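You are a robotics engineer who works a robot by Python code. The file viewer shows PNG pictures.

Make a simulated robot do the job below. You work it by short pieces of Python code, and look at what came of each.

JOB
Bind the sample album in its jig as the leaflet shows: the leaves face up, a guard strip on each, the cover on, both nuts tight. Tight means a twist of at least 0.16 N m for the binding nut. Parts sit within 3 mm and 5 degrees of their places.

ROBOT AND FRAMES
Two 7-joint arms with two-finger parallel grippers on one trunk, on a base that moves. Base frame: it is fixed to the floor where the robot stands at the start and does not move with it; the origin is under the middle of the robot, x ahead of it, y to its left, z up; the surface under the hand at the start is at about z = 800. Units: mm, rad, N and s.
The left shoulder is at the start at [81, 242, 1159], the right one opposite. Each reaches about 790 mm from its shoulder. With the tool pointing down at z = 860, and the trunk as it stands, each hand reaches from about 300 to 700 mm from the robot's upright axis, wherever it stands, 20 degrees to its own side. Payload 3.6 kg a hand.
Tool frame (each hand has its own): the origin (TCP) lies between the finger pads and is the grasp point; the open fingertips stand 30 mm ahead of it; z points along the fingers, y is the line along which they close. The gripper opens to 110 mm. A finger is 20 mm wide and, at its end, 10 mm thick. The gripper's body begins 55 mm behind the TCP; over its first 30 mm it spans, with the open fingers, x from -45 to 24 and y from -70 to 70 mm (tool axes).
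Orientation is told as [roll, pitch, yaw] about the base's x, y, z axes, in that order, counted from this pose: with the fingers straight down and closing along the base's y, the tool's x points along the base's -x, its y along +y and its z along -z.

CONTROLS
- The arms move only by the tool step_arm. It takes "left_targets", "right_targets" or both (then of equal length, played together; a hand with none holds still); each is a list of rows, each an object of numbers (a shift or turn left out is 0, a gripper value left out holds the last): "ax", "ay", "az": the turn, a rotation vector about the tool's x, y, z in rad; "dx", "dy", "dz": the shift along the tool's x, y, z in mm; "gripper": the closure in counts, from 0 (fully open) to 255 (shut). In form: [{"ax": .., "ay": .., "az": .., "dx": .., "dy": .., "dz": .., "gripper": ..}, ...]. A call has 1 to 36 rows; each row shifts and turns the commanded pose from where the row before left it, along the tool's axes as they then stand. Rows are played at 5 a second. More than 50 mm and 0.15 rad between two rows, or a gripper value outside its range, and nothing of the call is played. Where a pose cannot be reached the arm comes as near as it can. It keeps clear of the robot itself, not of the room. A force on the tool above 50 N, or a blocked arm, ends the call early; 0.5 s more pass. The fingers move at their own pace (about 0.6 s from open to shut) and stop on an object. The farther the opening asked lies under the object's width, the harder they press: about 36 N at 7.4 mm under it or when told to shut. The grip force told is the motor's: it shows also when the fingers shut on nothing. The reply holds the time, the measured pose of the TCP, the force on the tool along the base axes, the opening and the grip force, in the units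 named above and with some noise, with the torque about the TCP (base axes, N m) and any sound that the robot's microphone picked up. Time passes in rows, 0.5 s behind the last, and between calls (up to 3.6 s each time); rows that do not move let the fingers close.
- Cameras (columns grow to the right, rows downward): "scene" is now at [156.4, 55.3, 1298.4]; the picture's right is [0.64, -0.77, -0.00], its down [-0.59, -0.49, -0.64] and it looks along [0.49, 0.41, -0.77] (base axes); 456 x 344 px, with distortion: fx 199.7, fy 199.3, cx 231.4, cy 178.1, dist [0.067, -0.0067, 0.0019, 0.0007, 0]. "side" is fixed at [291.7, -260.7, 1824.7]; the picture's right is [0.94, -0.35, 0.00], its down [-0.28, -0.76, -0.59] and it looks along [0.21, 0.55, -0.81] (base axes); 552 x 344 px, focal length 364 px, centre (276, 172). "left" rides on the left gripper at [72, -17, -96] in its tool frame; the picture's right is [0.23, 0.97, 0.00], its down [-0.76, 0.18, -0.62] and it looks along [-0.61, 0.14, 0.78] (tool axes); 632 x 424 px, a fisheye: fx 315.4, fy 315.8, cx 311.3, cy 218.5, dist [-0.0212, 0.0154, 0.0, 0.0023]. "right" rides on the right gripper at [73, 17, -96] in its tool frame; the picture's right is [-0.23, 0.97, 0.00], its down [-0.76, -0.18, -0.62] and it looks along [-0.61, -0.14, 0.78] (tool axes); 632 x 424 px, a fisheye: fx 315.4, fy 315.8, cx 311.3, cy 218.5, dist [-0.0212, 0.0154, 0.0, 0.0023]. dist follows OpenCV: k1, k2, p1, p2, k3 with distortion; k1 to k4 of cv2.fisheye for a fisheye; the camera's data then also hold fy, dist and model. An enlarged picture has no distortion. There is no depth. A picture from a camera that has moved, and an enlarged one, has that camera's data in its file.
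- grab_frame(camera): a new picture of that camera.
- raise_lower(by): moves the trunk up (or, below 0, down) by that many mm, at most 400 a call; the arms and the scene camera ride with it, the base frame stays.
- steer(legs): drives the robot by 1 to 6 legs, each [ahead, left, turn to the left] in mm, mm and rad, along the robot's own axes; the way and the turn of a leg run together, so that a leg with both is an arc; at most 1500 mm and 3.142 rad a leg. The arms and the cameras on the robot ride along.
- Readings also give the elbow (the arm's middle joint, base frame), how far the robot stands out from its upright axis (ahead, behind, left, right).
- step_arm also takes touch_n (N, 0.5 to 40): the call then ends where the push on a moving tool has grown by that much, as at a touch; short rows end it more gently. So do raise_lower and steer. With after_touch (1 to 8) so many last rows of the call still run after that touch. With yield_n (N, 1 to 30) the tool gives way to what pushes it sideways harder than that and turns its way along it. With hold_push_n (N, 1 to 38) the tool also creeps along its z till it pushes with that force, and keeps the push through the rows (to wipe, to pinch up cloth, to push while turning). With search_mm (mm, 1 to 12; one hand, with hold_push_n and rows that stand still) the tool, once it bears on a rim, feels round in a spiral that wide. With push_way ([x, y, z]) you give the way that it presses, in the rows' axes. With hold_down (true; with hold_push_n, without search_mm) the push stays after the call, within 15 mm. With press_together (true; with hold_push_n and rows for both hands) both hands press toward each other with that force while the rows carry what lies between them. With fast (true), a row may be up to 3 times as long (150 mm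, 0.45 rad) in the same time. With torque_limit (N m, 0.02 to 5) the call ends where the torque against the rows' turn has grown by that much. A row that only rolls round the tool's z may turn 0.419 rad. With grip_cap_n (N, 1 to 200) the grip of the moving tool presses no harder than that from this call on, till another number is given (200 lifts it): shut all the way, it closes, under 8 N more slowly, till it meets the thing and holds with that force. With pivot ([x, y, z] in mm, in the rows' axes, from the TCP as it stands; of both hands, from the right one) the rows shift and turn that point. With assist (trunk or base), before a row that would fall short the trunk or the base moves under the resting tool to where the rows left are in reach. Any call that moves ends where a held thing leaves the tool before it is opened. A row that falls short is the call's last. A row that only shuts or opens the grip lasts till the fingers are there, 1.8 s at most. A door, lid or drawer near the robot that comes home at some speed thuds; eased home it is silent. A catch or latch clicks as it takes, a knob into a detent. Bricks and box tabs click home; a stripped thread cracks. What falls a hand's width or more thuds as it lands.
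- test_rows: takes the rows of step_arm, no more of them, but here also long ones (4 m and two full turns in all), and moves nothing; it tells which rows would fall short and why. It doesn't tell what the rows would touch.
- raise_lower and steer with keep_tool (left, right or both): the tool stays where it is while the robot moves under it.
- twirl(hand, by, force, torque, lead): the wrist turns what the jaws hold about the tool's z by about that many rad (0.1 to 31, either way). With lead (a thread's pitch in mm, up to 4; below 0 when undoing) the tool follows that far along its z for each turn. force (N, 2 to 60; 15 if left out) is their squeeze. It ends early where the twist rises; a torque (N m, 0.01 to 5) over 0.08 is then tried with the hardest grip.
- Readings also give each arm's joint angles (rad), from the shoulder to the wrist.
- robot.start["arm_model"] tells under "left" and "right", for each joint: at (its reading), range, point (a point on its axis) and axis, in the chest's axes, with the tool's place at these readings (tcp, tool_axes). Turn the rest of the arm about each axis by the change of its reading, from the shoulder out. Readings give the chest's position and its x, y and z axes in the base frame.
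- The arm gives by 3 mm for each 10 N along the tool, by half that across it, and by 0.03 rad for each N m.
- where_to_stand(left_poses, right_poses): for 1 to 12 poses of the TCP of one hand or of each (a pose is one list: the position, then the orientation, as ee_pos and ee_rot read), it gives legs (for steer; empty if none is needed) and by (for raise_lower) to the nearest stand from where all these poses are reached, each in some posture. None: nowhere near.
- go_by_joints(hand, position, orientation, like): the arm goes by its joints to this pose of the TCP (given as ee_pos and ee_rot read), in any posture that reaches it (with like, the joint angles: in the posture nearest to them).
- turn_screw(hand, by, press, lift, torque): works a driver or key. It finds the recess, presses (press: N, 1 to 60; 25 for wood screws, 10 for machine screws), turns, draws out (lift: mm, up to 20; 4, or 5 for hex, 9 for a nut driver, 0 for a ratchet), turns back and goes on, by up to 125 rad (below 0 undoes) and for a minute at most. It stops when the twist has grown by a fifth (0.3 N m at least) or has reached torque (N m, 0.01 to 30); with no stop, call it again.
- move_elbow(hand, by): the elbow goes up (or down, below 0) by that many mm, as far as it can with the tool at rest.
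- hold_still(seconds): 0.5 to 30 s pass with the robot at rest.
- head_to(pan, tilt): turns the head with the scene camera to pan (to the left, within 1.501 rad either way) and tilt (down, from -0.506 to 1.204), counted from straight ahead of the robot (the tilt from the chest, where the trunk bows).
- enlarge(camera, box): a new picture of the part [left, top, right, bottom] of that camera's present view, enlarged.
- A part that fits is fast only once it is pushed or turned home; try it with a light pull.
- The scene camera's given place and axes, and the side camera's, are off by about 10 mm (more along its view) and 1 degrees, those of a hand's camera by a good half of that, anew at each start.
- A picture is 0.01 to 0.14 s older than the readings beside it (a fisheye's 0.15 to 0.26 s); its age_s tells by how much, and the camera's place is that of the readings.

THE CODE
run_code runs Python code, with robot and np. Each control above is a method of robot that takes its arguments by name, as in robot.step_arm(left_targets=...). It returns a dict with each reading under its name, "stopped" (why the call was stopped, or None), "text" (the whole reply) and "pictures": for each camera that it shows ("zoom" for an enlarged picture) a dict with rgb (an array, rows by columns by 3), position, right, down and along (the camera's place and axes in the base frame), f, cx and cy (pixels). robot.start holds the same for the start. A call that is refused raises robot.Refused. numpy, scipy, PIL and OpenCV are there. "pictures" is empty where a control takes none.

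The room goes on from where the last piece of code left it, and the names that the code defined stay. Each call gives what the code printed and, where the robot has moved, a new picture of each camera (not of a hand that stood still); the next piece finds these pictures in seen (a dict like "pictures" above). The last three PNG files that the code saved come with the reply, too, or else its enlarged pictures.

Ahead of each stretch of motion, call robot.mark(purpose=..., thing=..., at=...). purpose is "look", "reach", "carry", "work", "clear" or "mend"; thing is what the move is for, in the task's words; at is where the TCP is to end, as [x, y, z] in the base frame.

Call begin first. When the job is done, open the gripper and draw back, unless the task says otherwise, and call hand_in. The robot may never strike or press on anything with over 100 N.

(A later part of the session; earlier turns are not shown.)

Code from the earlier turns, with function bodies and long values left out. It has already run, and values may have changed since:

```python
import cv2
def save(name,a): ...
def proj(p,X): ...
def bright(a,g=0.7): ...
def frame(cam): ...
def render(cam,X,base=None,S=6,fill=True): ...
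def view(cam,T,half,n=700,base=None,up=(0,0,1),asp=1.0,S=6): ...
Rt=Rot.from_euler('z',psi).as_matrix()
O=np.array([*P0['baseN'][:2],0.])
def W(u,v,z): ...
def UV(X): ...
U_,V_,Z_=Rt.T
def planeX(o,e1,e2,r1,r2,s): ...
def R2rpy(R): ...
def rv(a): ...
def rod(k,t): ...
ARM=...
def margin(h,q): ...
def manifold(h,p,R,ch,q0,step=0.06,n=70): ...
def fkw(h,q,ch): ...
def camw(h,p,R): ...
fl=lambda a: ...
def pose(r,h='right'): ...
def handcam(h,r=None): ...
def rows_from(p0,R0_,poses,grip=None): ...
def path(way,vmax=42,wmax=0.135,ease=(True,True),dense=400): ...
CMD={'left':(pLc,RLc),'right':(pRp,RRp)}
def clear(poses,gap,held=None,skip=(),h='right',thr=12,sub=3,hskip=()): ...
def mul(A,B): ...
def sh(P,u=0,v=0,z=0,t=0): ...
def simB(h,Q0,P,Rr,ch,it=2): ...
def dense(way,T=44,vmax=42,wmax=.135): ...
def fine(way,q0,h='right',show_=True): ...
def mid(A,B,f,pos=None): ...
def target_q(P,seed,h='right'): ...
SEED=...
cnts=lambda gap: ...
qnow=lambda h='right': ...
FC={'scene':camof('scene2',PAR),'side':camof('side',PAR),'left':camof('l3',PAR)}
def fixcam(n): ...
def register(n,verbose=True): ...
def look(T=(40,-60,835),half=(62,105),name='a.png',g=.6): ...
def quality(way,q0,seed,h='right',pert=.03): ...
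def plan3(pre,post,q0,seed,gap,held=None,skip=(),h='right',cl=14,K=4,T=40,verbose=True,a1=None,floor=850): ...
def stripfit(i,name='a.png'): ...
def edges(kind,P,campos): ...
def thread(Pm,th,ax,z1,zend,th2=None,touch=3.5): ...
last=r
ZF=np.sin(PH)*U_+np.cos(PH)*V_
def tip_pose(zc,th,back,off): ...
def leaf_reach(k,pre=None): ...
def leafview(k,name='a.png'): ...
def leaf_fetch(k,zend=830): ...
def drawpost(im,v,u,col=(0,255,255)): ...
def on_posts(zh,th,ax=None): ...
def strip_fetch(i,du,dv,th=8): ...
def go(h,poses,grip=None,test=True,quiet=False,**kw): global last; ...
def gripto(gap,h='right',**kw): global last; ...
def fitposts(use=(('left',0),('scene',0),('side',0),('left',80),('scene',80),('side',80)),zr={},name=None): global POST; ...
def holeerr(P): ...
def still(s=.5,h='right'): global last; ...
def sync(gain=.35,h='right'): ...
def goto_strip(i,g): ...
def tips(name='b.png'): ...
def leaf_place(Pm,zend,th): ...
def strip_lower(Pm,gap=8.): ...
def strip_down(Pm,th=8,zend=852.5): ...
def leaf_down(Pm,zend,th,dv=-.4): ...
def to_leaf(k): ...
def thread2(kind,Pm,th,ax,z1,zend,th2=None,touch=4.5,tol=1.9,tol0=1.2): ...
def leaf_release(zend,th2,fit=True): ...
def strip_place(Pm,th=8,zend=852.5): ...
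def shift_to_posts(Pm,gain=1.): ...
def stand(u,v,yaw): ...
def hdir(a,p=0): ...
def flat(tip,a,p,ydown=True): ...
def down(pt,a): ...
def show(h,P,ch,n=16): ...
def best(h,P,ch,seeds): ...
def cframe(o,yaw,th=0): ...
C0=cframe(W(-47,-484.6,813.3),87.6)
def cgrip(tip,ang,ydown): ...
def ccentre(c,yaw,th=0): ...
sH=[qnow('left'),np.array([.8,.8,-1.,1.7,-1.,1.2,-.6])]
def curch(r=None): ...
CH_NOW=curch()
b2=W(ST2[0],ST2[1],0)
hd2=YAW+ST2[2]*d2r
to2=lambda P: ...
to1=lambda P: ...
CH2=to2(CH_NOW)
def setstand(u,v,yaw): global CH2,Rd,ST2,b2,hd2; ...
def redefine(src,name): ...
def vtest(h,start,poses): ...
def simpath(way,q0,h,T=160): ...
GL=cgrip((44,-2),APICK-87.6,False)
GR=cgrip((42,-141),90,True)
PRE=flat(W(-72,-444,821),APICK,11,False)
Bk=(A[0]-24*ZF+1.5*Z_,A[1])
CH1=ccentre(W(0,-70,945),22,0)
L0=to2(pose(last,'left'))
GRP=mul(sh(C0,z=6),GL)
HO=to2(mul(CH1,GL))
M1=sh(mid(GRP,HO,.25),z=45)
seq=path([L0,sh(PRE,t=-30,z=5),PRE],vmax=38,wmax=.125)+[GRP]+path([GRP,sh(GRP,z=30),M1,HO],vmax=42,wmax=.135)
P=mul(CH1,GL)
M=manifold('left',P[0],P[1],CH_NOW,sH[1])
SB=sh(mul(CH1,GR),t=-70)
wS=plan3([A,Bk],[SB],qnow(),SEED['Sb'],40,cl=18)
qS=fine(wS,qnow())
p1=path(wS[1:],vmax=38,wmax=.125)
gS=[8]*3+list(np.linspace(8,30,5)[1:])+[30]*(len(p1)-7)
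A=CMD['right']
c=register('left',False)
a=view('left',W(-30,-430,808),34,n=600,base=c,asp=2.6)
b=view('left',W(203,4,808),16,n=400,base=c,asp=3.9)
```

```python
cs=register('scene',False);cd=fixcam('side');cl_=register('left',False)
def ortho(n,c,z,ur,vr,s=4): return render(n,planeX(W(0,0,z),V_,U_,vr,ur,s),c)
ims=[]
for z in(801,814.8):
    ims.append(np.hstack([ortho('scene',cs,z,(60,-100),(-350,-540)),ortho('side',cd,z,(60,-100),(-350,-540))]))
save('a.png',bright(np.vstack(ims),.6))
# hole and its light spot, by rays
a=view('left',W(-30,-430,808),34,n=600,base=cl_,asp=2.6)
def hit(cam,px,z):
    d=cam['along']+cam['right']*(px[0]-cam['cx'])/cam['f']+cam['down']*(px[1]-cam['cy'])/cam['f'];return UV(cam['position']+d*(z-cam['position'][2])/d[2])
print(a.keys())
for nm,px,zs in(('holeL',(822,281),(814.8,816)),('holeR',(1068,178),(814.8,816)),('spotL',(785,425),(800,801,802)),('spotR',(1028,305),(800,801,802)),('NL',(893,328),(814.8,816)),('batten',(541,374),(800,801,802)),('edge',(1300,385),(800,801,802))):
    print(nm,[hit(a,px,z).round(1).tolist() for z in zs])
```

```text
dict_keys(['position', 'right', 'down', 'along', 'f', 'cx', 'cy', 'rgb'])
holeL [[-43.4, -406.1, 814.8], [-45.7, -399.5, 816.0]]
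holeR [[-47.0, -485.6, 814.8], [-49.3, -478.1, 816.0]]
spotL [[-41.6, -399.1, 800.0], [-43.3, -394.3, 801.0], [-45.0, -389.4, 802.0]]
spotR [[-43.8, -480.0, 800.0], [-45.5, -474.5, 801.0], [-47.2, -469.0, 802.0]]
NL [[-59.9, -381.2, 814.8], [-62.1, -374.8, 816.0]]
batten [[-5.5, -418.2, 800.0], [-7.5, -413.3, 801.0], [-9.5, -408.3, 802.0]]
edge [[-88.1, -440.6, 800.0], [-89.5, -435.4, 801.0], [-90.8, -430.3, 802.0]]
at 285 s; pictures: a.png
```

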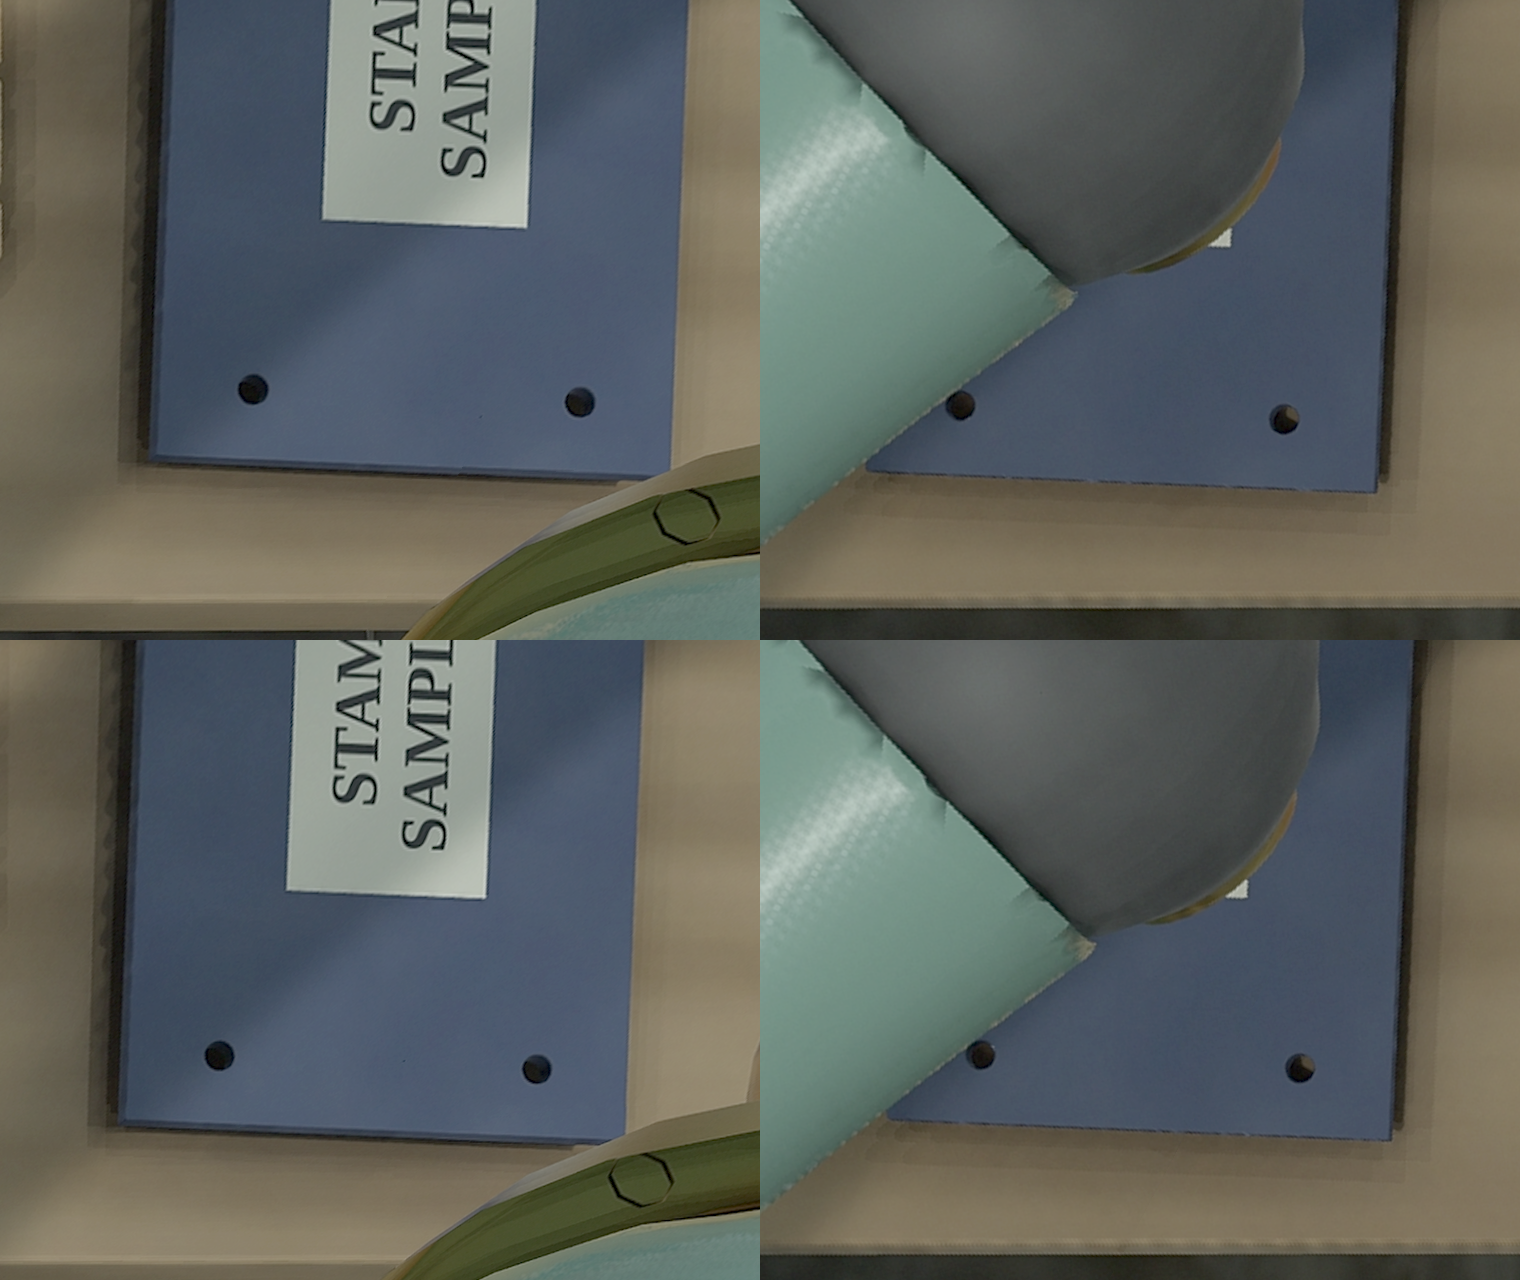

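```python
import linecache
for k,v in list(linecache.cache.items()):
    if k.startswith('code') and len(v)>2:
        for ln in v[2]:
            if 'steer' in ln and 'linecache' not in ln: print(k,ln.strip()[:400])
def arcleg(b,hd,bt,hdt):
    D=hdt-hd;d=(rod(Z_,-hd)@(np.array(bt)-np.array(b)))[:2];S=np.array([[np.sin(D),-(1-np.cos(D))],[1-np.cos(D),np.sin(D)]])/D
    return [float(x) for x in np.r_[np.linalg.solve(S,d),D]]
def arcpose(b,hd,leg,f):
    D=leg[2]*f+1e-9;S=np.array([[np.sin(D),-(1-np.cos(D))],[1-np.cos(D),np.sin(D)]])/D
    return np.array(b)+rod(Z_,hd)@np.r_[S@np.array(leg[:2])*f,0],hd+D
bb=last['robot x, y, heading'];b1=np.array([bb[0],bb[1],0.]);hd1=bb[2];CH_NOW=curch();setstand(-545,-600,3)
leg=arcleg(b1,hd1,b2,hd2);print(leg)
def swept(leg,P,b=None,hd=None):
    b=b1 if b is None else b;hd=hd1 if hd is None else hd;out=[]
    for f in np.linspace(0,1,15):
        bf,hf=arcpose(b,hd,leg,f);R=rod(Z_,hf-hd);out.append((bf+R@(P[0]-b),R@P[1]))
    return out
for h,gp in(('left',110),('right',30)):
    S=swept(leg,pose(last,h));print(h,[UV(s[0])[:2].round().tolist() for s in S[::2]],clear(S,gp,h=h,skip=('lefthand',),thr=60))
print([UV(arcpose(b1,hd1,leg,f)[0])[:2].round().tolist() for f in np.linspace(0,1,5)])
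save('a.png',bright(cv2.resize(frame('side')['rgb'],None,fx=2.5,fy=2.5),.55))
```

```text
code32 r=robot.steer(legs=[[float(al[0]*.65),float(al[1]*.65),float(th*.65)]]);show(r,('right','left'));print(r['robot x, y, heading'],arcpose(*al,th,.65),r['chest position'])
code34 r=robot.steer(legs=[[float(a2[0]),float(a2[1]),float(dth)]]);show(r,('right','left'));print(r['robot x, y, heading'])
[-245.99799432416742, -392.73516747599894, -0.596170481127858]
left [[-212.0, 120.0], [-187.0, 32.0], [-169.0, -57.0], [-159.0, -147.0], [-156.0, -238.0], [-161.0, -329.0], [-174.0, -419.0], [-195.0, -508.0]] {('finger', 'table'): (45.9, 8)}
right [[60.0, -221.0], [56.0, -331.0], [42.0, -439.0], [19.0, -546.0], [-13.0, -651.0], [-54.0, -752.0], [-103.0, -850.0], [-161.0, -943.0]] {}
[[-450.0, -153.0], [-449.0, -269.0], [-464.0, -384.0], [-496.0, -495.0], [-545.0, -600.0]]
at 285 s; pictures: a.png
```

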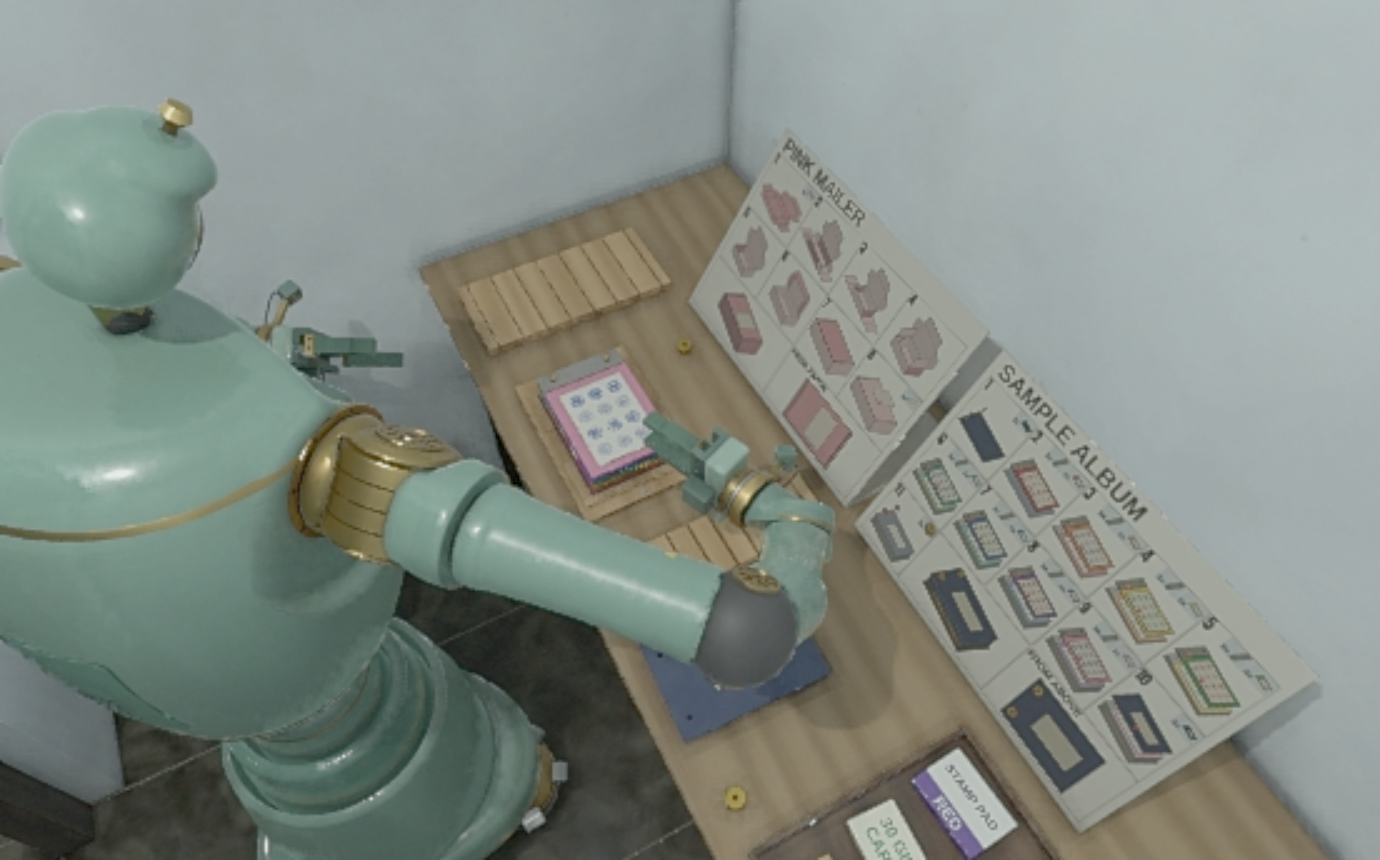

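```python
f=frame('left')['rgb'];save('a.png',bright(cv2.resize(f,None,fx=2,fy=2),.55))
sp=robot.start['pictures'];print(sp.keys())
save('b.png',bright(np.hstack([sp['left']['rgb'],sp['right']['rgb']]),.55))
save('c.png',bright(cv2.resize(sp['scene']['rgb'],None,fx=2,fy=2),.55))
```

```text
dict_keys(['scene', 'right', 'left', 'side'])
at 285 s; pictures: a.png, b.png, c.png
```

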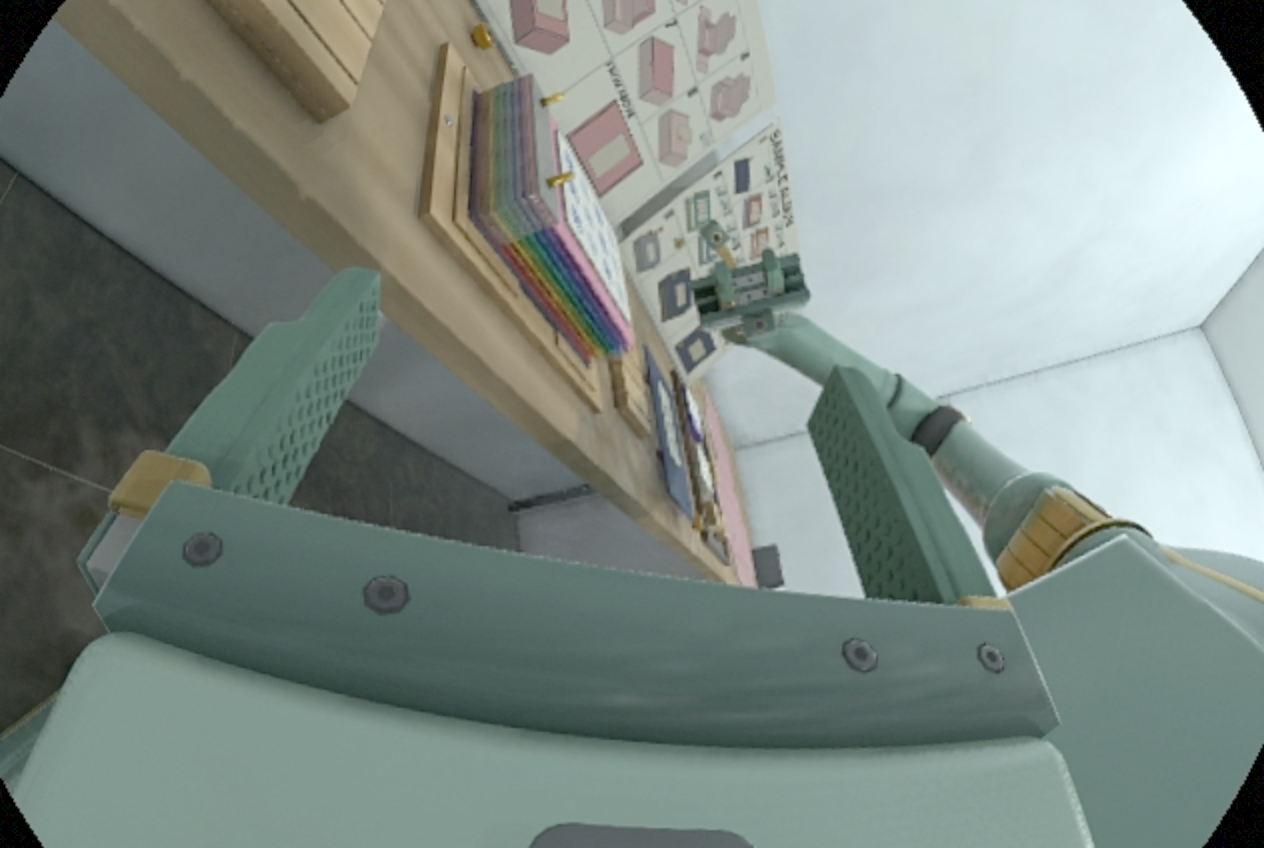

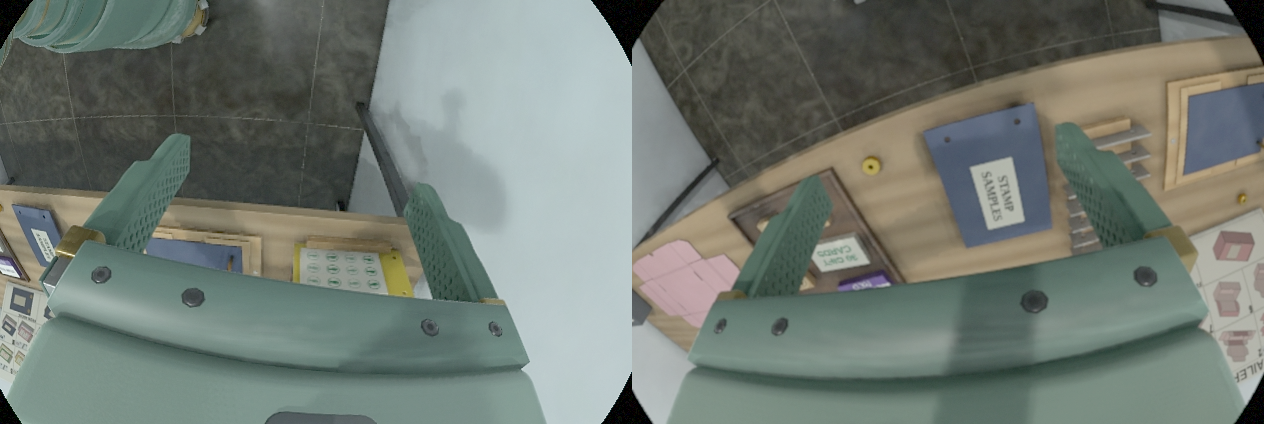

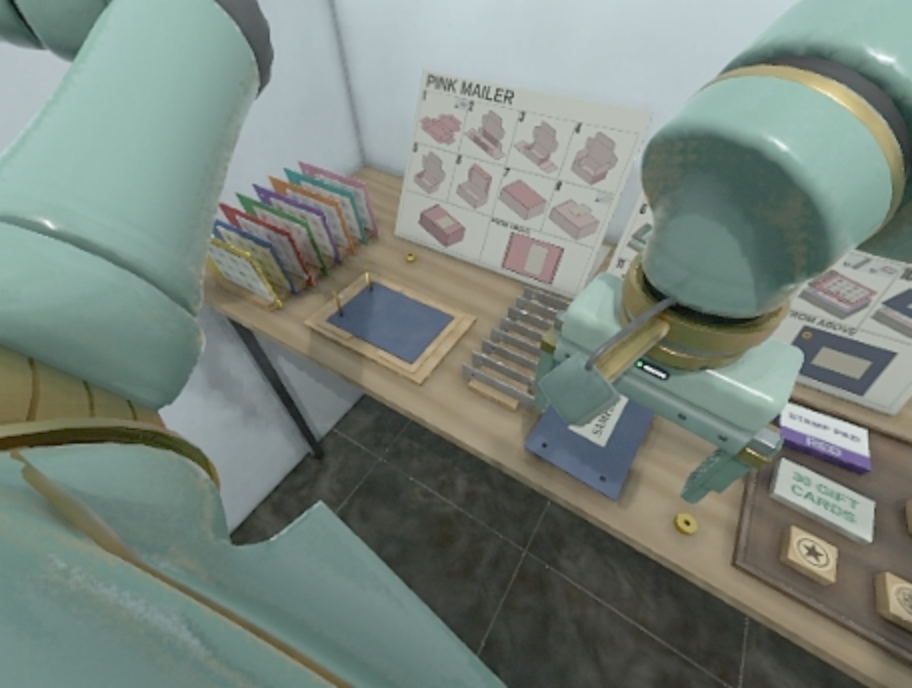

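```python
def fray(c,px):
    x=(px[0]-c['cx'])/c['f'];y=(px[1]-c['cy'])/c.get('fy',c['f']);rd=np.hypot(x,y);th=rd
    k=c['dist']
    for i in range(8): th=rd/(1+k[0]*th**2+k[1]*th**4+k[2]*th**6+k[3]*th**8)
    return c['along']*np.cos(th)+(c['right']*x+c['down']*y)/rd*np.sin(th)
def fhit(c,px,z):
    d=fray(c,px);return UV(c['position']+d*(z-c['position'][2])/d[2]).round()
c=fixcam('left')
for px in((256,253),(260,275),(175,203)): print('left',px,fhit(c,px,0))
c=sp['right']
for px in((85,160),(40,105),(5,50),(95,185)): print('right',px,fhit(c,px,0))
print('table right end',fhit(c,(3,245),801),fhit(c,(45,340),801))
c=fixcam('left');a=view('left',W(-150,-1300,850),420,n=500,base=c,asp=2.,S=3);save('a.png',bright(a['rgb'],.8))
for h in('right',):
    S=swept(leg,(np.array(last['right_elbow']),np.eye(3)));print('elbow',UV(S[-1][0]).round())
```

```text
left (256, 253) [  458. -1689.     0.]
left (260, 275) [  304. -1724.    -0.]
left (175, 203) [ 468. -808.    0.]
right (85, 160) [  -57. -1659.     0.]
right (40, 105) [ -427. -1727.     0.]
right (5, 50) [ -782. -1760.     0.]
right (95, 185) [   82. -1704.     0.]
table right end [ -112. -1235.   801.] [  256. -1613.   801.]
elbow [ -410. -1155.  1141.]
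at 285 s; pictures: a.png
```

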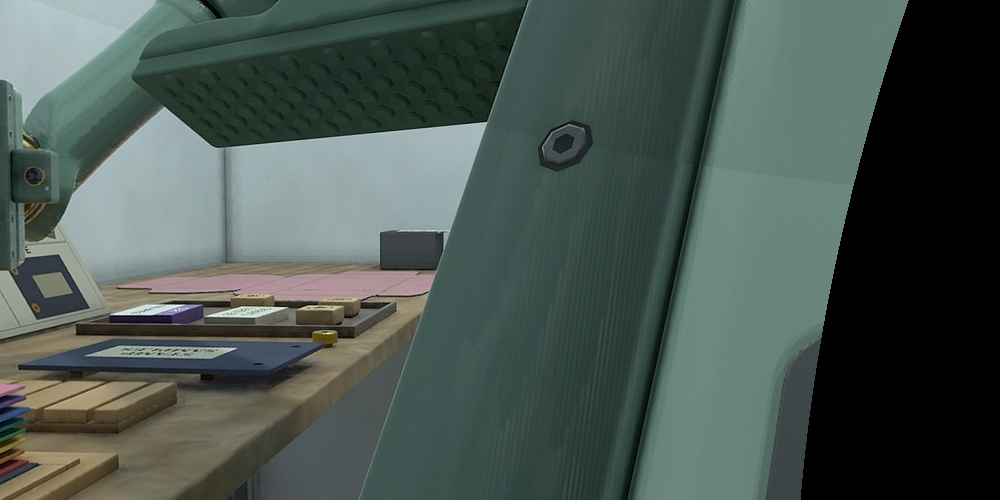

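```python
PL1=pose(last,'left');PR1=CMD['right'];FC1={k:dict(v) for k,v in FC.items()};READ1={n:frame(n) for n in('scene','left')};LAST1=last
robot.mark(purpose='reach',thing='cover',at=fl(PRE[0]))
r=robot.steer(legs=[leg]);last=r;print(r['stopped'],r['t'],r['robot x, y, heading'],b2.round(1),round(hd2,3))
for h in('left','right'): print(h,UV(pose(r,h)[0]).round(1),qnow(h))
print(r['chest position'],CH2[0].round(1))
```

```text
None 289.1 [-59.6, -117.8, 0.178] [ -61.1 -120.3    0. ] 0.169
left [-192.3 -496.2  898.9] [-0.211  0.01   0.026  2.215 -2.096  1.41  -0.672]
right [-155.9 -932.5  946.9] [ 0.922  1.583 -1.494  1.721 -0.229  1.468 -1.216]
[2.3, -104.6, 1162.6] [   1.1 -114.  1163.1]
at 289 s; pictures: scene, right, left, side
```

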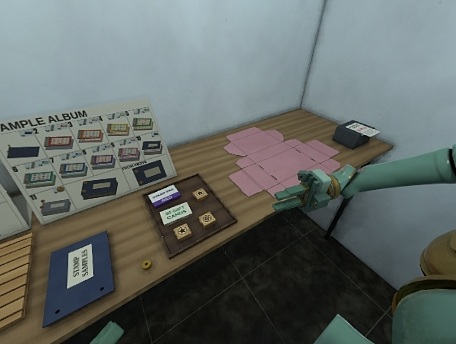

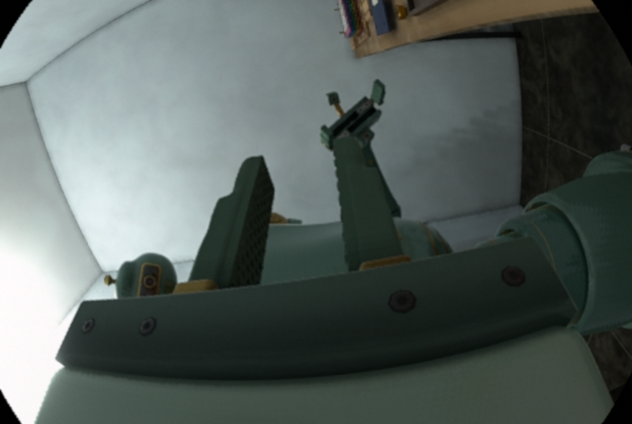

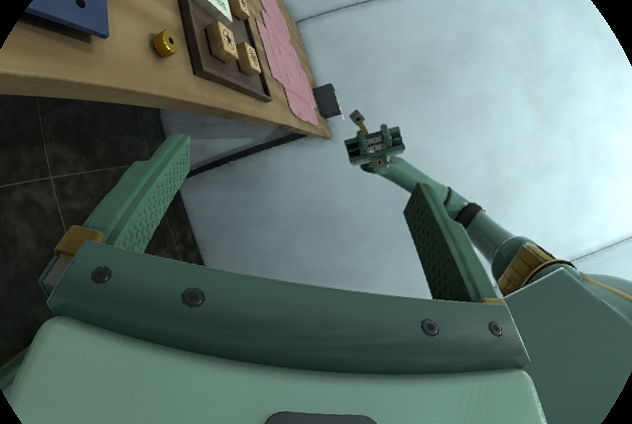

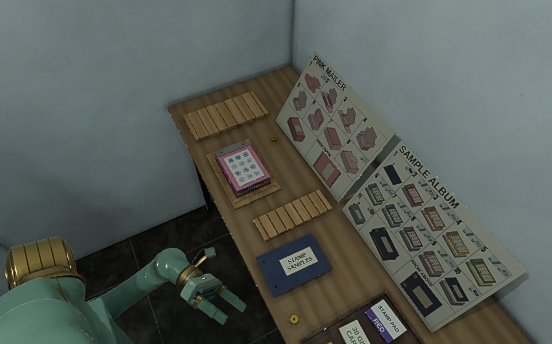

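```python
bb=last['robot x, y, heading'];b2=np.array([bb[0],bb[1],0.]);hd2=bb[2];Rd=rod(Z_,hd2-hd1);VCH=None
CMD['left']=pose(last,'left');CMD['right']=mid(to2(PR1),pose(last),.7)
c=camw('left',*PL1);print('mount check',(FC1['left']['position']-c['position']).round(2),(FC1['left']['along']-c['along']).round(4),(FC1['left']['right']-c['right']).round(4))
APICK=0;GL=cgrip((43,2),APICK-87.6,False)
PRE=flat(W(-75,-442,826),APICK,13,False)
pp=path([CMD['left'],sh(PRE,t=-32,z=6),PRE],vmax=36,wmax=.125);gp=np.interp(np.arange(len(pp)),[1,8],[110,14])
print(len(pp),clear(pp,gp,h='left',skip=('lefthand',),thr=14))
robot.mark(purpose='reach',thing='cover',at=fl(PRE[0]))
r=go('left',pp+[pp[-1]]*3,grip=[cnts(x) for x in gp]+[cnts(14)]*3)
print(UV(np.array(r['left_elbow'])).round())
c=handcam('left');a=view('left',W(-62,-440,812),32,n=700,base=c,asp=1.9);save('a.png',bright(a['rgb'],.6))
```

```text
mount check [-0.47  0.24 -0.89] [0.001 0.001 0.   ] [-0. -0. -0.]
14 {('finger', 'table'): (8.1, 13), ('finger', 'cover'): (10.6, 13)}
Traceback (most recent call last):
  File "code154", line 9, in <module>
    r=go('left',pp+[pp[-1]]*3,grip=[cnts(x) for x in gp]+[cnts(14)]*3)
  File "code78", line 9, in go
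    if 'every row is in reach' not in t: raise RuntimeError(t)
                                         ^^^^^^^^^^^^^^^^^^^^^
RuntimeError: left hand would fall short: row 10, 11, 12, 13, 14 (row 10: the arm would meet the robot's body; short by 10.0 mm and 0.122 rad; another posture of the arm reaches the last pose; with assist the robot looks for a place from which the rows are in reach)
at 289 s; pictures: scene, side
```

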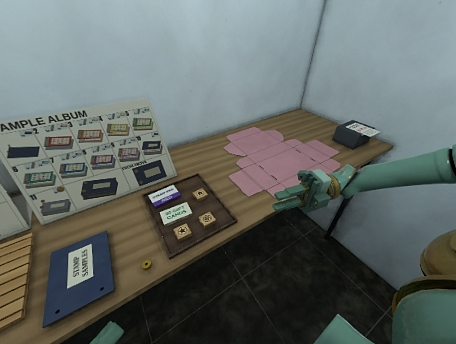

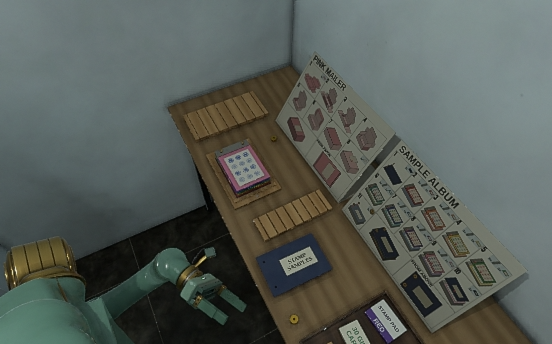

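```python
L0=CMD['left'];M=manifold('left',L0[0],L0[1],curch(),qnow('left'))
wL=[L0,sh(PRE,t=-32,z=6),PRE]
for q,ps in M[::3]:
    Q,el,er=simpath(wL,q,'left');lo,hi=ARM['left']['rng'].T
    print(q.round(2),'elb',UV(ps[3]).round(),'-> q2min %.2f marg %.2f dq %.2f'%(Q[:,1].min(),np.minimum(Q-lo,hi-Q).min(),np.abs(np.diff(Q,axis=0)).max()*160/12),Q[-1].round(2))
```

```text
[ 1.35  0.98 -2.19  2.21  1.26  0.73 -2.93] elb [-319.  -93. 1071.] -> q2min 0.68 marg -0.67 dq 0.23 [ 0.88  0.68 -1.73  2.09  1.85  1.78 -3.5 ]
[ 1.25  1.01 -2.07  2.21  1.24  0.65 -2.89] elb [-333.  -89. 1060.] -> q2min 0.68 marg -0.68 dq 0.26 [ 0.81  0.68 -1.65  2.09  1.85  1.72 -3.52]
[ 1.15  1.04 -1.95  2.21  1.21  0.58 -2.85] elb [-346.  -86. 1050.] -> q2min 0.69 marg -0.69 dq 0.29 [ 0.73  0.69 -1.56  2.09  1.85  1.65 -3.54]
[ 1.05  1.06 -1.83  2.21  1.18  0.52 -2.8 ] elb [-359.  -84. 1041.] -> q2min 0.68 marg -0.70 dq 0.33 [ 0.64  0.68 -1.45  2.09  1.85  1.59 -3.56]
[ 0.95  1.07 -1.71  2.21  1.14  0.46 -2.75] elb [-370.  -84. 1032.] -> q2min 0.67 marg -0.71 dq 0.36 [ 0.54  0.67 -1.34  2.09  1.86  1.51 -3.59]
[ 0.85  1.07 -1.6   2.21  1.08  0.4  -2.69] elb [-382.  -84. 1023.] -> q2min 0.64 marg -0.73 dq 0.39 [ 0.43  0.64 -1.22  2.09  1.87  1.42 -3.62]
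[ 0.76  1.07 -1.49  2.21  1.02  0.35 -2.61] elb [-392.  -84. 1015.] -> q2min 0.60 marg -0.76 dq 0.43 [ 0.31  0.6  -1.07  2.09  1.88  1.3  -3.66]
[ 0.68  1.06 -1.4   2.21  0.94  0.31 -2.53] elb [-401.  -86. 1008.] -> q2min 0.51 marg -0.80 dq 0.49 [ 0.15  0.51 -0.88  2.09  1.91  1.14 -3.73]
[ 0.6   1.06 -1.31  2.21  0.85  0.27 -2.43] elb [-410.  -87. 1001.] -> q2min -0.55 marg -0.14 dq 0.54 [-0.32 -0.55 -0.01  2.09  0.62 -0.42 -2.5 ]
[ 0.54  1.05 -1.24  2.21  0.74  0.24 -2.32] elb [-417.  -89.  995.] -> q2min -0.50 marg -0.10 dq 0.47 [-0.32 -0.5  -0.04  2.09  0.51 -0.4  -2.37]
[ 0.49  1.04 -1.18  2.21  0.63  0.22 -2.21] elb [-423.  -91.  991.] -> q2min -0.45 marg -0.05 dq 0.45 [-0.31 -0.45 -0.07  2.09  0.41 -0.38 -2.24]
[ 0.45  1.03 -1.13  2.21  0.51  0.2  -2.09] elb [-428.  -93.  986.] -> q2min -0.41 marg -0.01 dq 0.43 [-0.31 -0.41 -0.09  2.09  0.3  -0.36 -2.12]
[ 0.42  1.02 -1.09  2.21  0.39  0.19 -1.97] elb [-433.  -94.  983.] -> q2min -0.38 marg 0.03 dq 0.41 [-0.31 -0.38 -0.12  2.09  0.19 -0.36 -1.98]
[ 0.38  1.01 -1.05  2.21  0.27  0.18 -1.85] elb [-437.  -96.  979.] -> q2min -0.34 marg 0.06 dq 0.38 [-0.3  -0.34 -0.14  2.09  0.08 -0.35 -1.85]
[ 0.36  1.   -1.02  2.21  0.14  0.17 -1.73] elb [-441.  -98.  976.] -> q2min -0.30 marg 0.10 dq 0.36 [-0.29 -0.3  -0.16  2.09 -0.02 -0.36 -1.71]
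[ 0.33  0.99 -0.98  2.21  0.01  0.17 -1.61] elb [-444.  -99.  973.] -> q2min -0.26 marg 0.14 dq 0.33 [-0.29 -0.26 -0.19  2.09 -0.13 -0.37 -1.58]
[ 0.31  0.98 -0.95  2.21 -0.11  0.17 -1.49] elb [-448. -101.  970.] -> q2min -0.22 marg 0.15 dq 0.31 [-0.28 -0.22 -0.21  2.09 -0.24 -0.38 -1.43]
[ 0.28  0.97 -0.92  2.21 -0.24  0.17 -1.36] elb [-452. -103.  967.] -> q2min -0.17 marg 0.15 dq 0.29 [-0.27 -0.17 -0.24  2.09 -0.34 -0.4  -1.29]
[ 0.26  0.96 -0.89  2.21 -0.37  0.18 -1.25] elb [-455. -105.  964.] -> q2min -0.12 marg 0.15 dq 0.27 [-0.25 -0.12 -0.28  2.09 -0.43 -0.43 -1.14]
[ 0.23  0.95 -0.86  2.21 -0.5   0.19 -1.13] elb [-459. -107.  961.] -> q2min -0.07 marg 0.15 dq 0.24 [-0.24 -0.07 -0.31  2.09 -0.52 -0.47 -0.99]
[ 0.2   0.93 -0.83  2.21 -0.63  0.2  -1.01] elb [-464. -110.  958.] -> q2min -0.00 marg 0.15 dq 0.22 [-0.21 -0.   -0.36  2.09 -0.59 -0.53 -0.84]
[ 0.17  0.92 -0.79  2.21 -0.76  0.22 -0.9 ] elb [-469. -114.  953.] -> q2min 0.07 marg 0.15 dq 0.19 [-0.19  0.07 -0.41  2.09 -0.64 -0.59 -0.7 ]
[ 0.14  0.9  -0.74  2.21 -0.89  0.25 -0.79] elb [-474. -118.  949.] -> q2min 0.13 marg 0.15 dq 0.18 [-0.15  0.13 -0.46  2.09 -0.67 -0.66 -0.57]
[ 0.1   0.87 -0.69  2.21 -1.02  0.28 -0.7 ] elb [-481. -123.  943.] -> q2min 0.20 marg 0.15 dq 0.20 [-0.12  0.2  -0.52  2.09 -0.69 -0.73 -0.46]
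[ 0.06  0.83 -0.64  2.21 -1.14  0.33 -0.61] elb [-490. -131.  936.] -> q2min 0.26 marg 0.15 dq 0.24 [-0.08  0.26 -0.57  2.09 -0.7  -0.8  -0.37]
[ 0.02  0.79 -0.57  2.21 -1.27  0.39 -0.54] elb [-500. -141.  927.] -> q2min 0.31 marg 0.15 dq 0.35 [-0.04  0.31 -0.63  2.09 -0.69 -0.86 -0.28]
[-0.03  0.73 -0.5   2.21 -1.38  0.47 -0.49] elb [-511. -154.  917.] -> q2min -0.55 marg -0.14 dq 1.77 [-0.32 -0.55 -0.01  2.09 -2.74  0.42  0.43]
[-0.08  0.66 -0.43  2.21 -1.49  0.56 -0.46] elb [-523. -170.  907.] -> q2min -0.56 marg -0.16 dq 0.40 [-0.32 -0.56  0.    2.09 -2.71  0.43  0.39]
[-0.11  0.58 -0.35  2.21 -1.58  0.66 -0.46] elb [-534. -189.  897.] -> q2min -0.58 marg -0.18 dq 0.26 [-0.32 -0.58  0.01  2.09 -2.68  0.44  0.34]
[-0.15  0.5  -0.28  2.21 -1.67  0.77 -0.47] elb [-544. -211.  887.] -> q2min -0.61 marg -0.20 dq 0.19 [-0.32 -0.61  0.03  2.09 -2.64  0.46  0.27]
[-0.17  0.41 -0.22  2.21 -1.75  0.89 -0.49] elb [-553. -235.  878.] -> q2min -0.64 marg -0.24 dq 0.17 [-0.31 -0.64  0.05  2.09 -2.6   0.49  0.2 ]
[-0.19  0.32 -0.16  2.21 -1.83  1.   -0.52] elb [-559. -260.  871.] -> q2min -0.68 marg -0.28 dq 0.18 [-0.31 -0.68  0.08  2.09 -2.56  0.52  0.11]
[-0.2   0.23 -0.1   2.21 -1.9   1.12 -0.55] elb [-564. -285.  866.] -> q2min -0.73 marg -0.33 dq 0.18 [-0.31 -0.73  0.12  2.09 -2.52  0.56  0.01]
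[-0.21  0.14 -0.05  2.21 -1.98  1.24 -0.6 ] elb [-566. -312.  862.] -> q2min -0.79 marg -0.39 dq 0.19 [-0.29 -0.78  0.16  2.09 -2.49  0.61 -0.09]
[-0.21  0.06  0.    2.21 -2.06  1.35 -0.65] elb [-566. -338.  859.] -> q2min -0.86 marg -0.46 dq 0.19 [-0.28 -0.84  0.22  2.09 -2.46  0.67 -0.19]
[-0.21 -0.03  0.05  2.21 -2.13  1.47 -0.7 ] elb [-564. -363.  859.] -> q2min -0.94 marg -0.54 dq 0.20 [-0.25 -0.91  0.28  2.09 -2.45  0.73 -0.29]
[-0.2  -0.12  0.1   2.21 -2.21  1.58 -0.76] elb [-560. -388.  860.] -> q2min -1.03 marg -0.63 dq 0.20 [-0.22 -0.97  0.35  2.09 -2.45  0.8  -0.38]
[-0.19 -0.2   0.15  2.21 -2.29  1.69 -0.82] elb [-554. -411.  862.] -> q2min -1.11 marg -0.71 dq 0.19 [-0.17 -1.03  0.43  2.09 -2.45  0.86 -0.46]
[-0.18 -0.27  0.2   2.21 -2.37  1.81 -0.89] elb [-547. -433.  866.] -> q2min -1.18 marg -0.78 dq 0.18 [-0.12 -1.07  0.51  2.09 -2.46  0.91 -0.53]
[-0.16 -0.35  0.25  2.21 -2.46  1.91 -0.97] elb [-539. -453.  870.] -> q2min -1.24 marg -0.83 dq 0.17 [-0.07 -1.12  0.59  2.09 -2.47  0.96 -0.58]
at 289 s; pictures: none, as the robot has not moved
```

```python
def search(pre,post,q0,h,cost,nw=1,iters=9,N=70,sp=45,sr=.35,x0=None,T=50,seed=0):
    rg=np.random.default_rng(seed);A,B=pre[-1],post[0];base=[mid(A,B,(k+1)/(nw+1)) for k in range(nw)]
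    sc=np.tile(np.r_[[sp]*3,[sr]*3],nw);mu=np.zeros(6*nw) if x0 is None else x0/sc;sg=np.ones(6*nw);bestx=None
    def way(x):
        x=(x*sc).reshape(nw,6);return pre+[(b[0]+Rt@d[:3],rv(Rt@d[3:])@b[1]) for b,d in zip(base,x)]+post
    lo,hi=ARM[h]['rng'].T
    for it in range(iters):
        X=mu+sg*rg.standard_normal((N,6*nw));X[0]=mu
        if bestx is not None: X[1]=bestx
        Ws=[way(x) for x in X];D=[dense(w,T=T) for w in Ws];P=np.array([d[0] for d in D]);Rr=np.array([d[1] for d in D])
        dP=np.linalg.norm(np.diff(P,axis=1),axis=2)/40;dR=np.arccos(np.clip((np.einsum('ntij,ntij->nt',Rr[:,1:],Rr[:,:-1])-1)/2,-1,1))/.13
        n=np.maximum(dP,dR).sum(1);c=n*.25+dP.sum(1)*.15+dR.sum(1)*.1;cc=[]
        for dq in(0,.06,-.06):
            qq=q0+dq*np.array([0,1,-.6,0,.9,-1.2,.5])*.7
            Q,el,er=simB(h,qq,P,Rr,curch());dj=np.abs(np.diff(Q[:,1:],axis=1)).max((1,2))*T/n
            cc.append(cost(Q,el,P,Rr)+np.maximum(dj-.3,0)*12+er.max(1)*20)
        c=c+np.max(cc,0);o=np.argsort(c);bestx=X[o[0]];E=X[o[:N//7]];mu=E.mean(0);sg=.6*E.std(0)+.45*sg*.8
    print('  cost %.2f'%c[o[0]],(bestx*sc).reshape(nw,6).round(2).tolist());return way(bestx)
loL,hiL=ARM['left']['rng'].T
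def costL(Q,el,P,Rr):
    m=np.minimum(Q-loL,hiL-Q).min(1);mm=np.array([.3,.36,.4,.12,.4,.4,.4])
    z=P[...,2];u=(P-O)@U_
    return np.maximum(mm-m,0).sum(1)*25+np.maximum(Q[:,-1,5]+.5,0)*8+np.maximum(.15-Q[:,-1,1],0)*8+np.maximum(np.minimum(u+135,835-z),0).max(1)*.1
for sd in(0,1):
    wL=search([L0],[sh(PRE,t=-32,z=6),PRE],qnow('left'),'left',costL,nw=2,seed=sd,iters=12,N=90)
    qe=fine(wL,qnow('left'),'left');pp=path(wL,vmax=36,wmax=.125);print([UV(p[0]).round().astype(int).tolist() for p in pp[::2]])
    print(robot.test_rows(left_targets=rows_from(*L0,pp))['text']);globals()['wL%d'%sd]=wL
```

```text
cost 40.27 [[-8.52, 49.08, -26.24, -0.45, -0.34, -0.19], [41.41, 108.96, -3.19, -0.55, 0.22, -0.16]]
  rows 20 margins [ 0.71 -0.2   2.22  0.27  0.21  1.2   1.78] dq/row 0.29 elb zmin 852 end [-0.32 -0.6   0.03  2.09 -2.65  0.46  0.29]
[[-192, -493, 896], [-191, -478, 882], [-188, -456, 865], [-178, -421, 855], [-158, -394, 856], [-138, -374, 858], [-119, -357, 860], [-114, -359, 860], [-121, -391, 857], [-130, -425, 853], [-112, -442, 836]]
every row is in reach
  cost 40.79 [[-51.64, 6.68, -35.6, -0.18, -0.27, -0.48], [-5.94, 50.2, -11.56, -0.69, 0.42, -0.27]]
  rows 22 margins [ 0.69 -0.21  2.29  0.23  0.23  1.2   1.84] dq/row 0.26 elb zmin 860 end [-0.32 -0.61  0.04  2.09 -2.63  0.47  0.26]
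[[-196, -494, 893], [-216, -481, 859], [-218, -454, 846], [-207, -441, 848], [-196, -430, 849], [-183, -421, 850], [-168, -412, 851], [-153, -415, 852], [-150, -424, 851], [-147, -433, 850], [-134, -442, 846], [-103, -442, 832]]
every row is in reach
at 289 s; pictures: scene, side
```

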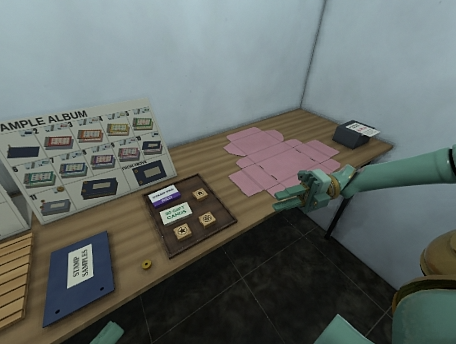

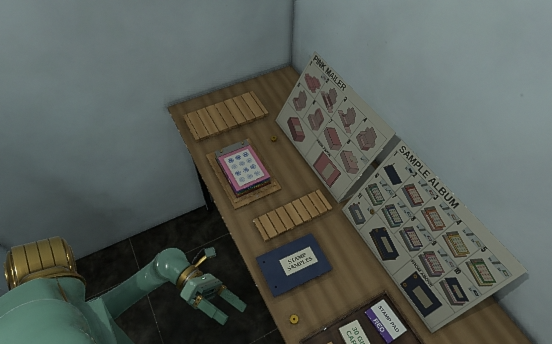

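```python
PJ=sh(PRE,t=-45,z=10)
qJ=target_q(PJ,[-.05,.4,-.7,2.15,-.65,-.95,-.2],'left');print(qJ.round(2),UV(fkw('left',qJ,curch())[2][3]).round())
S=[fkw('left',qnow('left')+(qJ-qnow('left'))*f,curch())[:2] for f in np.linspace(0,1,12)]
print([UV(s[0]).round().astype(int).tolist() for s in S],clear(S,110,h='left',skip=('lefthand',),thr=40))
cl=clear(S,110,h='left',skip=('lefthand',),thr=40)
if all(v[0]>15 for v in cl.values()):
    robot.mark(purpose='reach',thing='cover',at=fl(PRE[0]))
    try:
        r=robot.go_by_joints(hand='left',position=fl(PJ[0]),orientation=[float(x) for x in R2rpy(PJ[1])],like=[float(x) for x in qJ]);last=r
        print(r['stopped'],r['t'],UV(pose(r,'left')[0]).round(1),qnow('left'));CMD['left']=mid(PJ,pose(r,'left'),.3)
    except robot.Refused as e: print('refused',e)
```

```text
[-0.12  0.41 -0.71  2.24 -0.71 -1.   -0.2 ] [-544. -247.  871.]
[[-193, -497, 900], [-177, -502, 919], [-163, -504, 937], [-151, -502, 951], [-141, -498, 961], [-132, -492, 964], [-125, -484, 961], [-121, -476, 950], [-120, -467, 932], [-123, -459, 909], [-132, -451, 882], [-146, -442, 852]] {('finger', 'cover'): (36.2, 10), ('finger', 'table'): (20.1, 10)}
None 292.4 [-146.5 -442.4  851. ] [-0.134  0.386 -0.686  2.236 -0.724 -0.962 -0.236]
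at 292 s; pictures: scene, left, side
```

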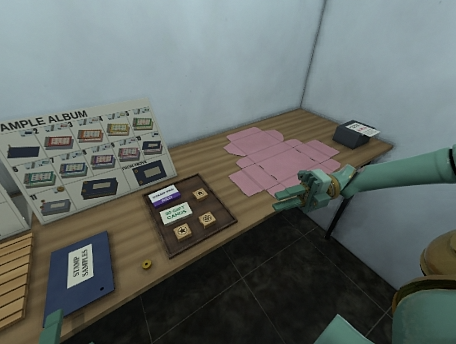

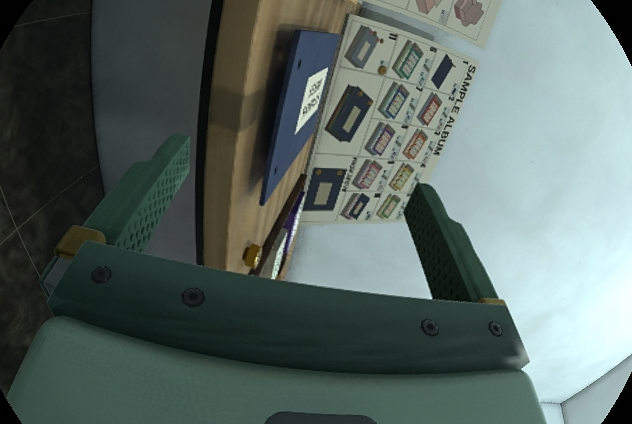

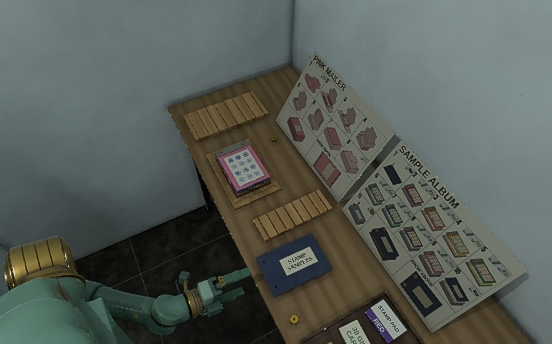

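```python
L0=CMD['left'];M0=mid(L0,PRE,.15)
pp=[mid(L0,M0,f) for f in(.15,.35,.6,1.)]+path([M0,PRE],vmax=13,ease=(False,True))
fine([L0,PRE],qnow('left'),'left')
r=go('left',pp+[pp[-1]]*3,grip=cnts(14))
def drawbox(im,s,P,x,y,z,col=(0,255,0)):
    for a in(0,1):
        for b in(0,1):
            for e in(((x[0],y[a],z[b]),(x[1],y[a],z[b])),((x[a],y[0],z[b]),(x[a],y[1],z[b])),((x[a],y[b],z[0]),(x[a],y[b],z[1]))):
                t=np.linspace(0,1,40)[:,None];X=P[0]+(np.array(e[0])*(1-t)+np.array(e[1])*t)@P[1].T
                for uv in proj(s,X)[::2]:
                    if np.all(np.abs(uv)<5000): cv2.circle(im,tuple(np.round(uv).astype(int)),1,col,-1)
def coverview(name='a.png',half=24,T=None,P=None):
    c=handcam('left');s=view('left',W(-62,-442,812) if T is None else T,half,n=760,base=c,asp=1.9);im=bright(s['rgb'],.6)
    drawbox(im,s,C0 if P is None else P,(-23,103),(-169,17),(-1.5,1.5));Pn=pose(last,'left');g=last['left_finger_gap']/2
    drawbox(im,s,Pn,(-10,10),(-g-.8,-g-11),(0,28.3),(255,255,0));save(name,im);return s
s=coverview(half=30)
```

```text
rows 3 margins [1.02 0.75 1.88 0.28 2.14 1.9  2.77] dq/row 0.16 elb zmin 861 end [-0.01  0.35 -0.67  2.09 -0.68 -0.91 -0.23]
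t=294.8  tcp [-101.8 -441.3  833.8] F [ 0.3 -0.3 -0.1] gap 13.6 q [-0.02  0.35 -0.66  2.09 -0.68 -0.9  -0.24] err [0.8 0.7 1.4] [ 0.002 -0.    -0.004]
at 295 s; pictures: scene, left, side, a.png
```

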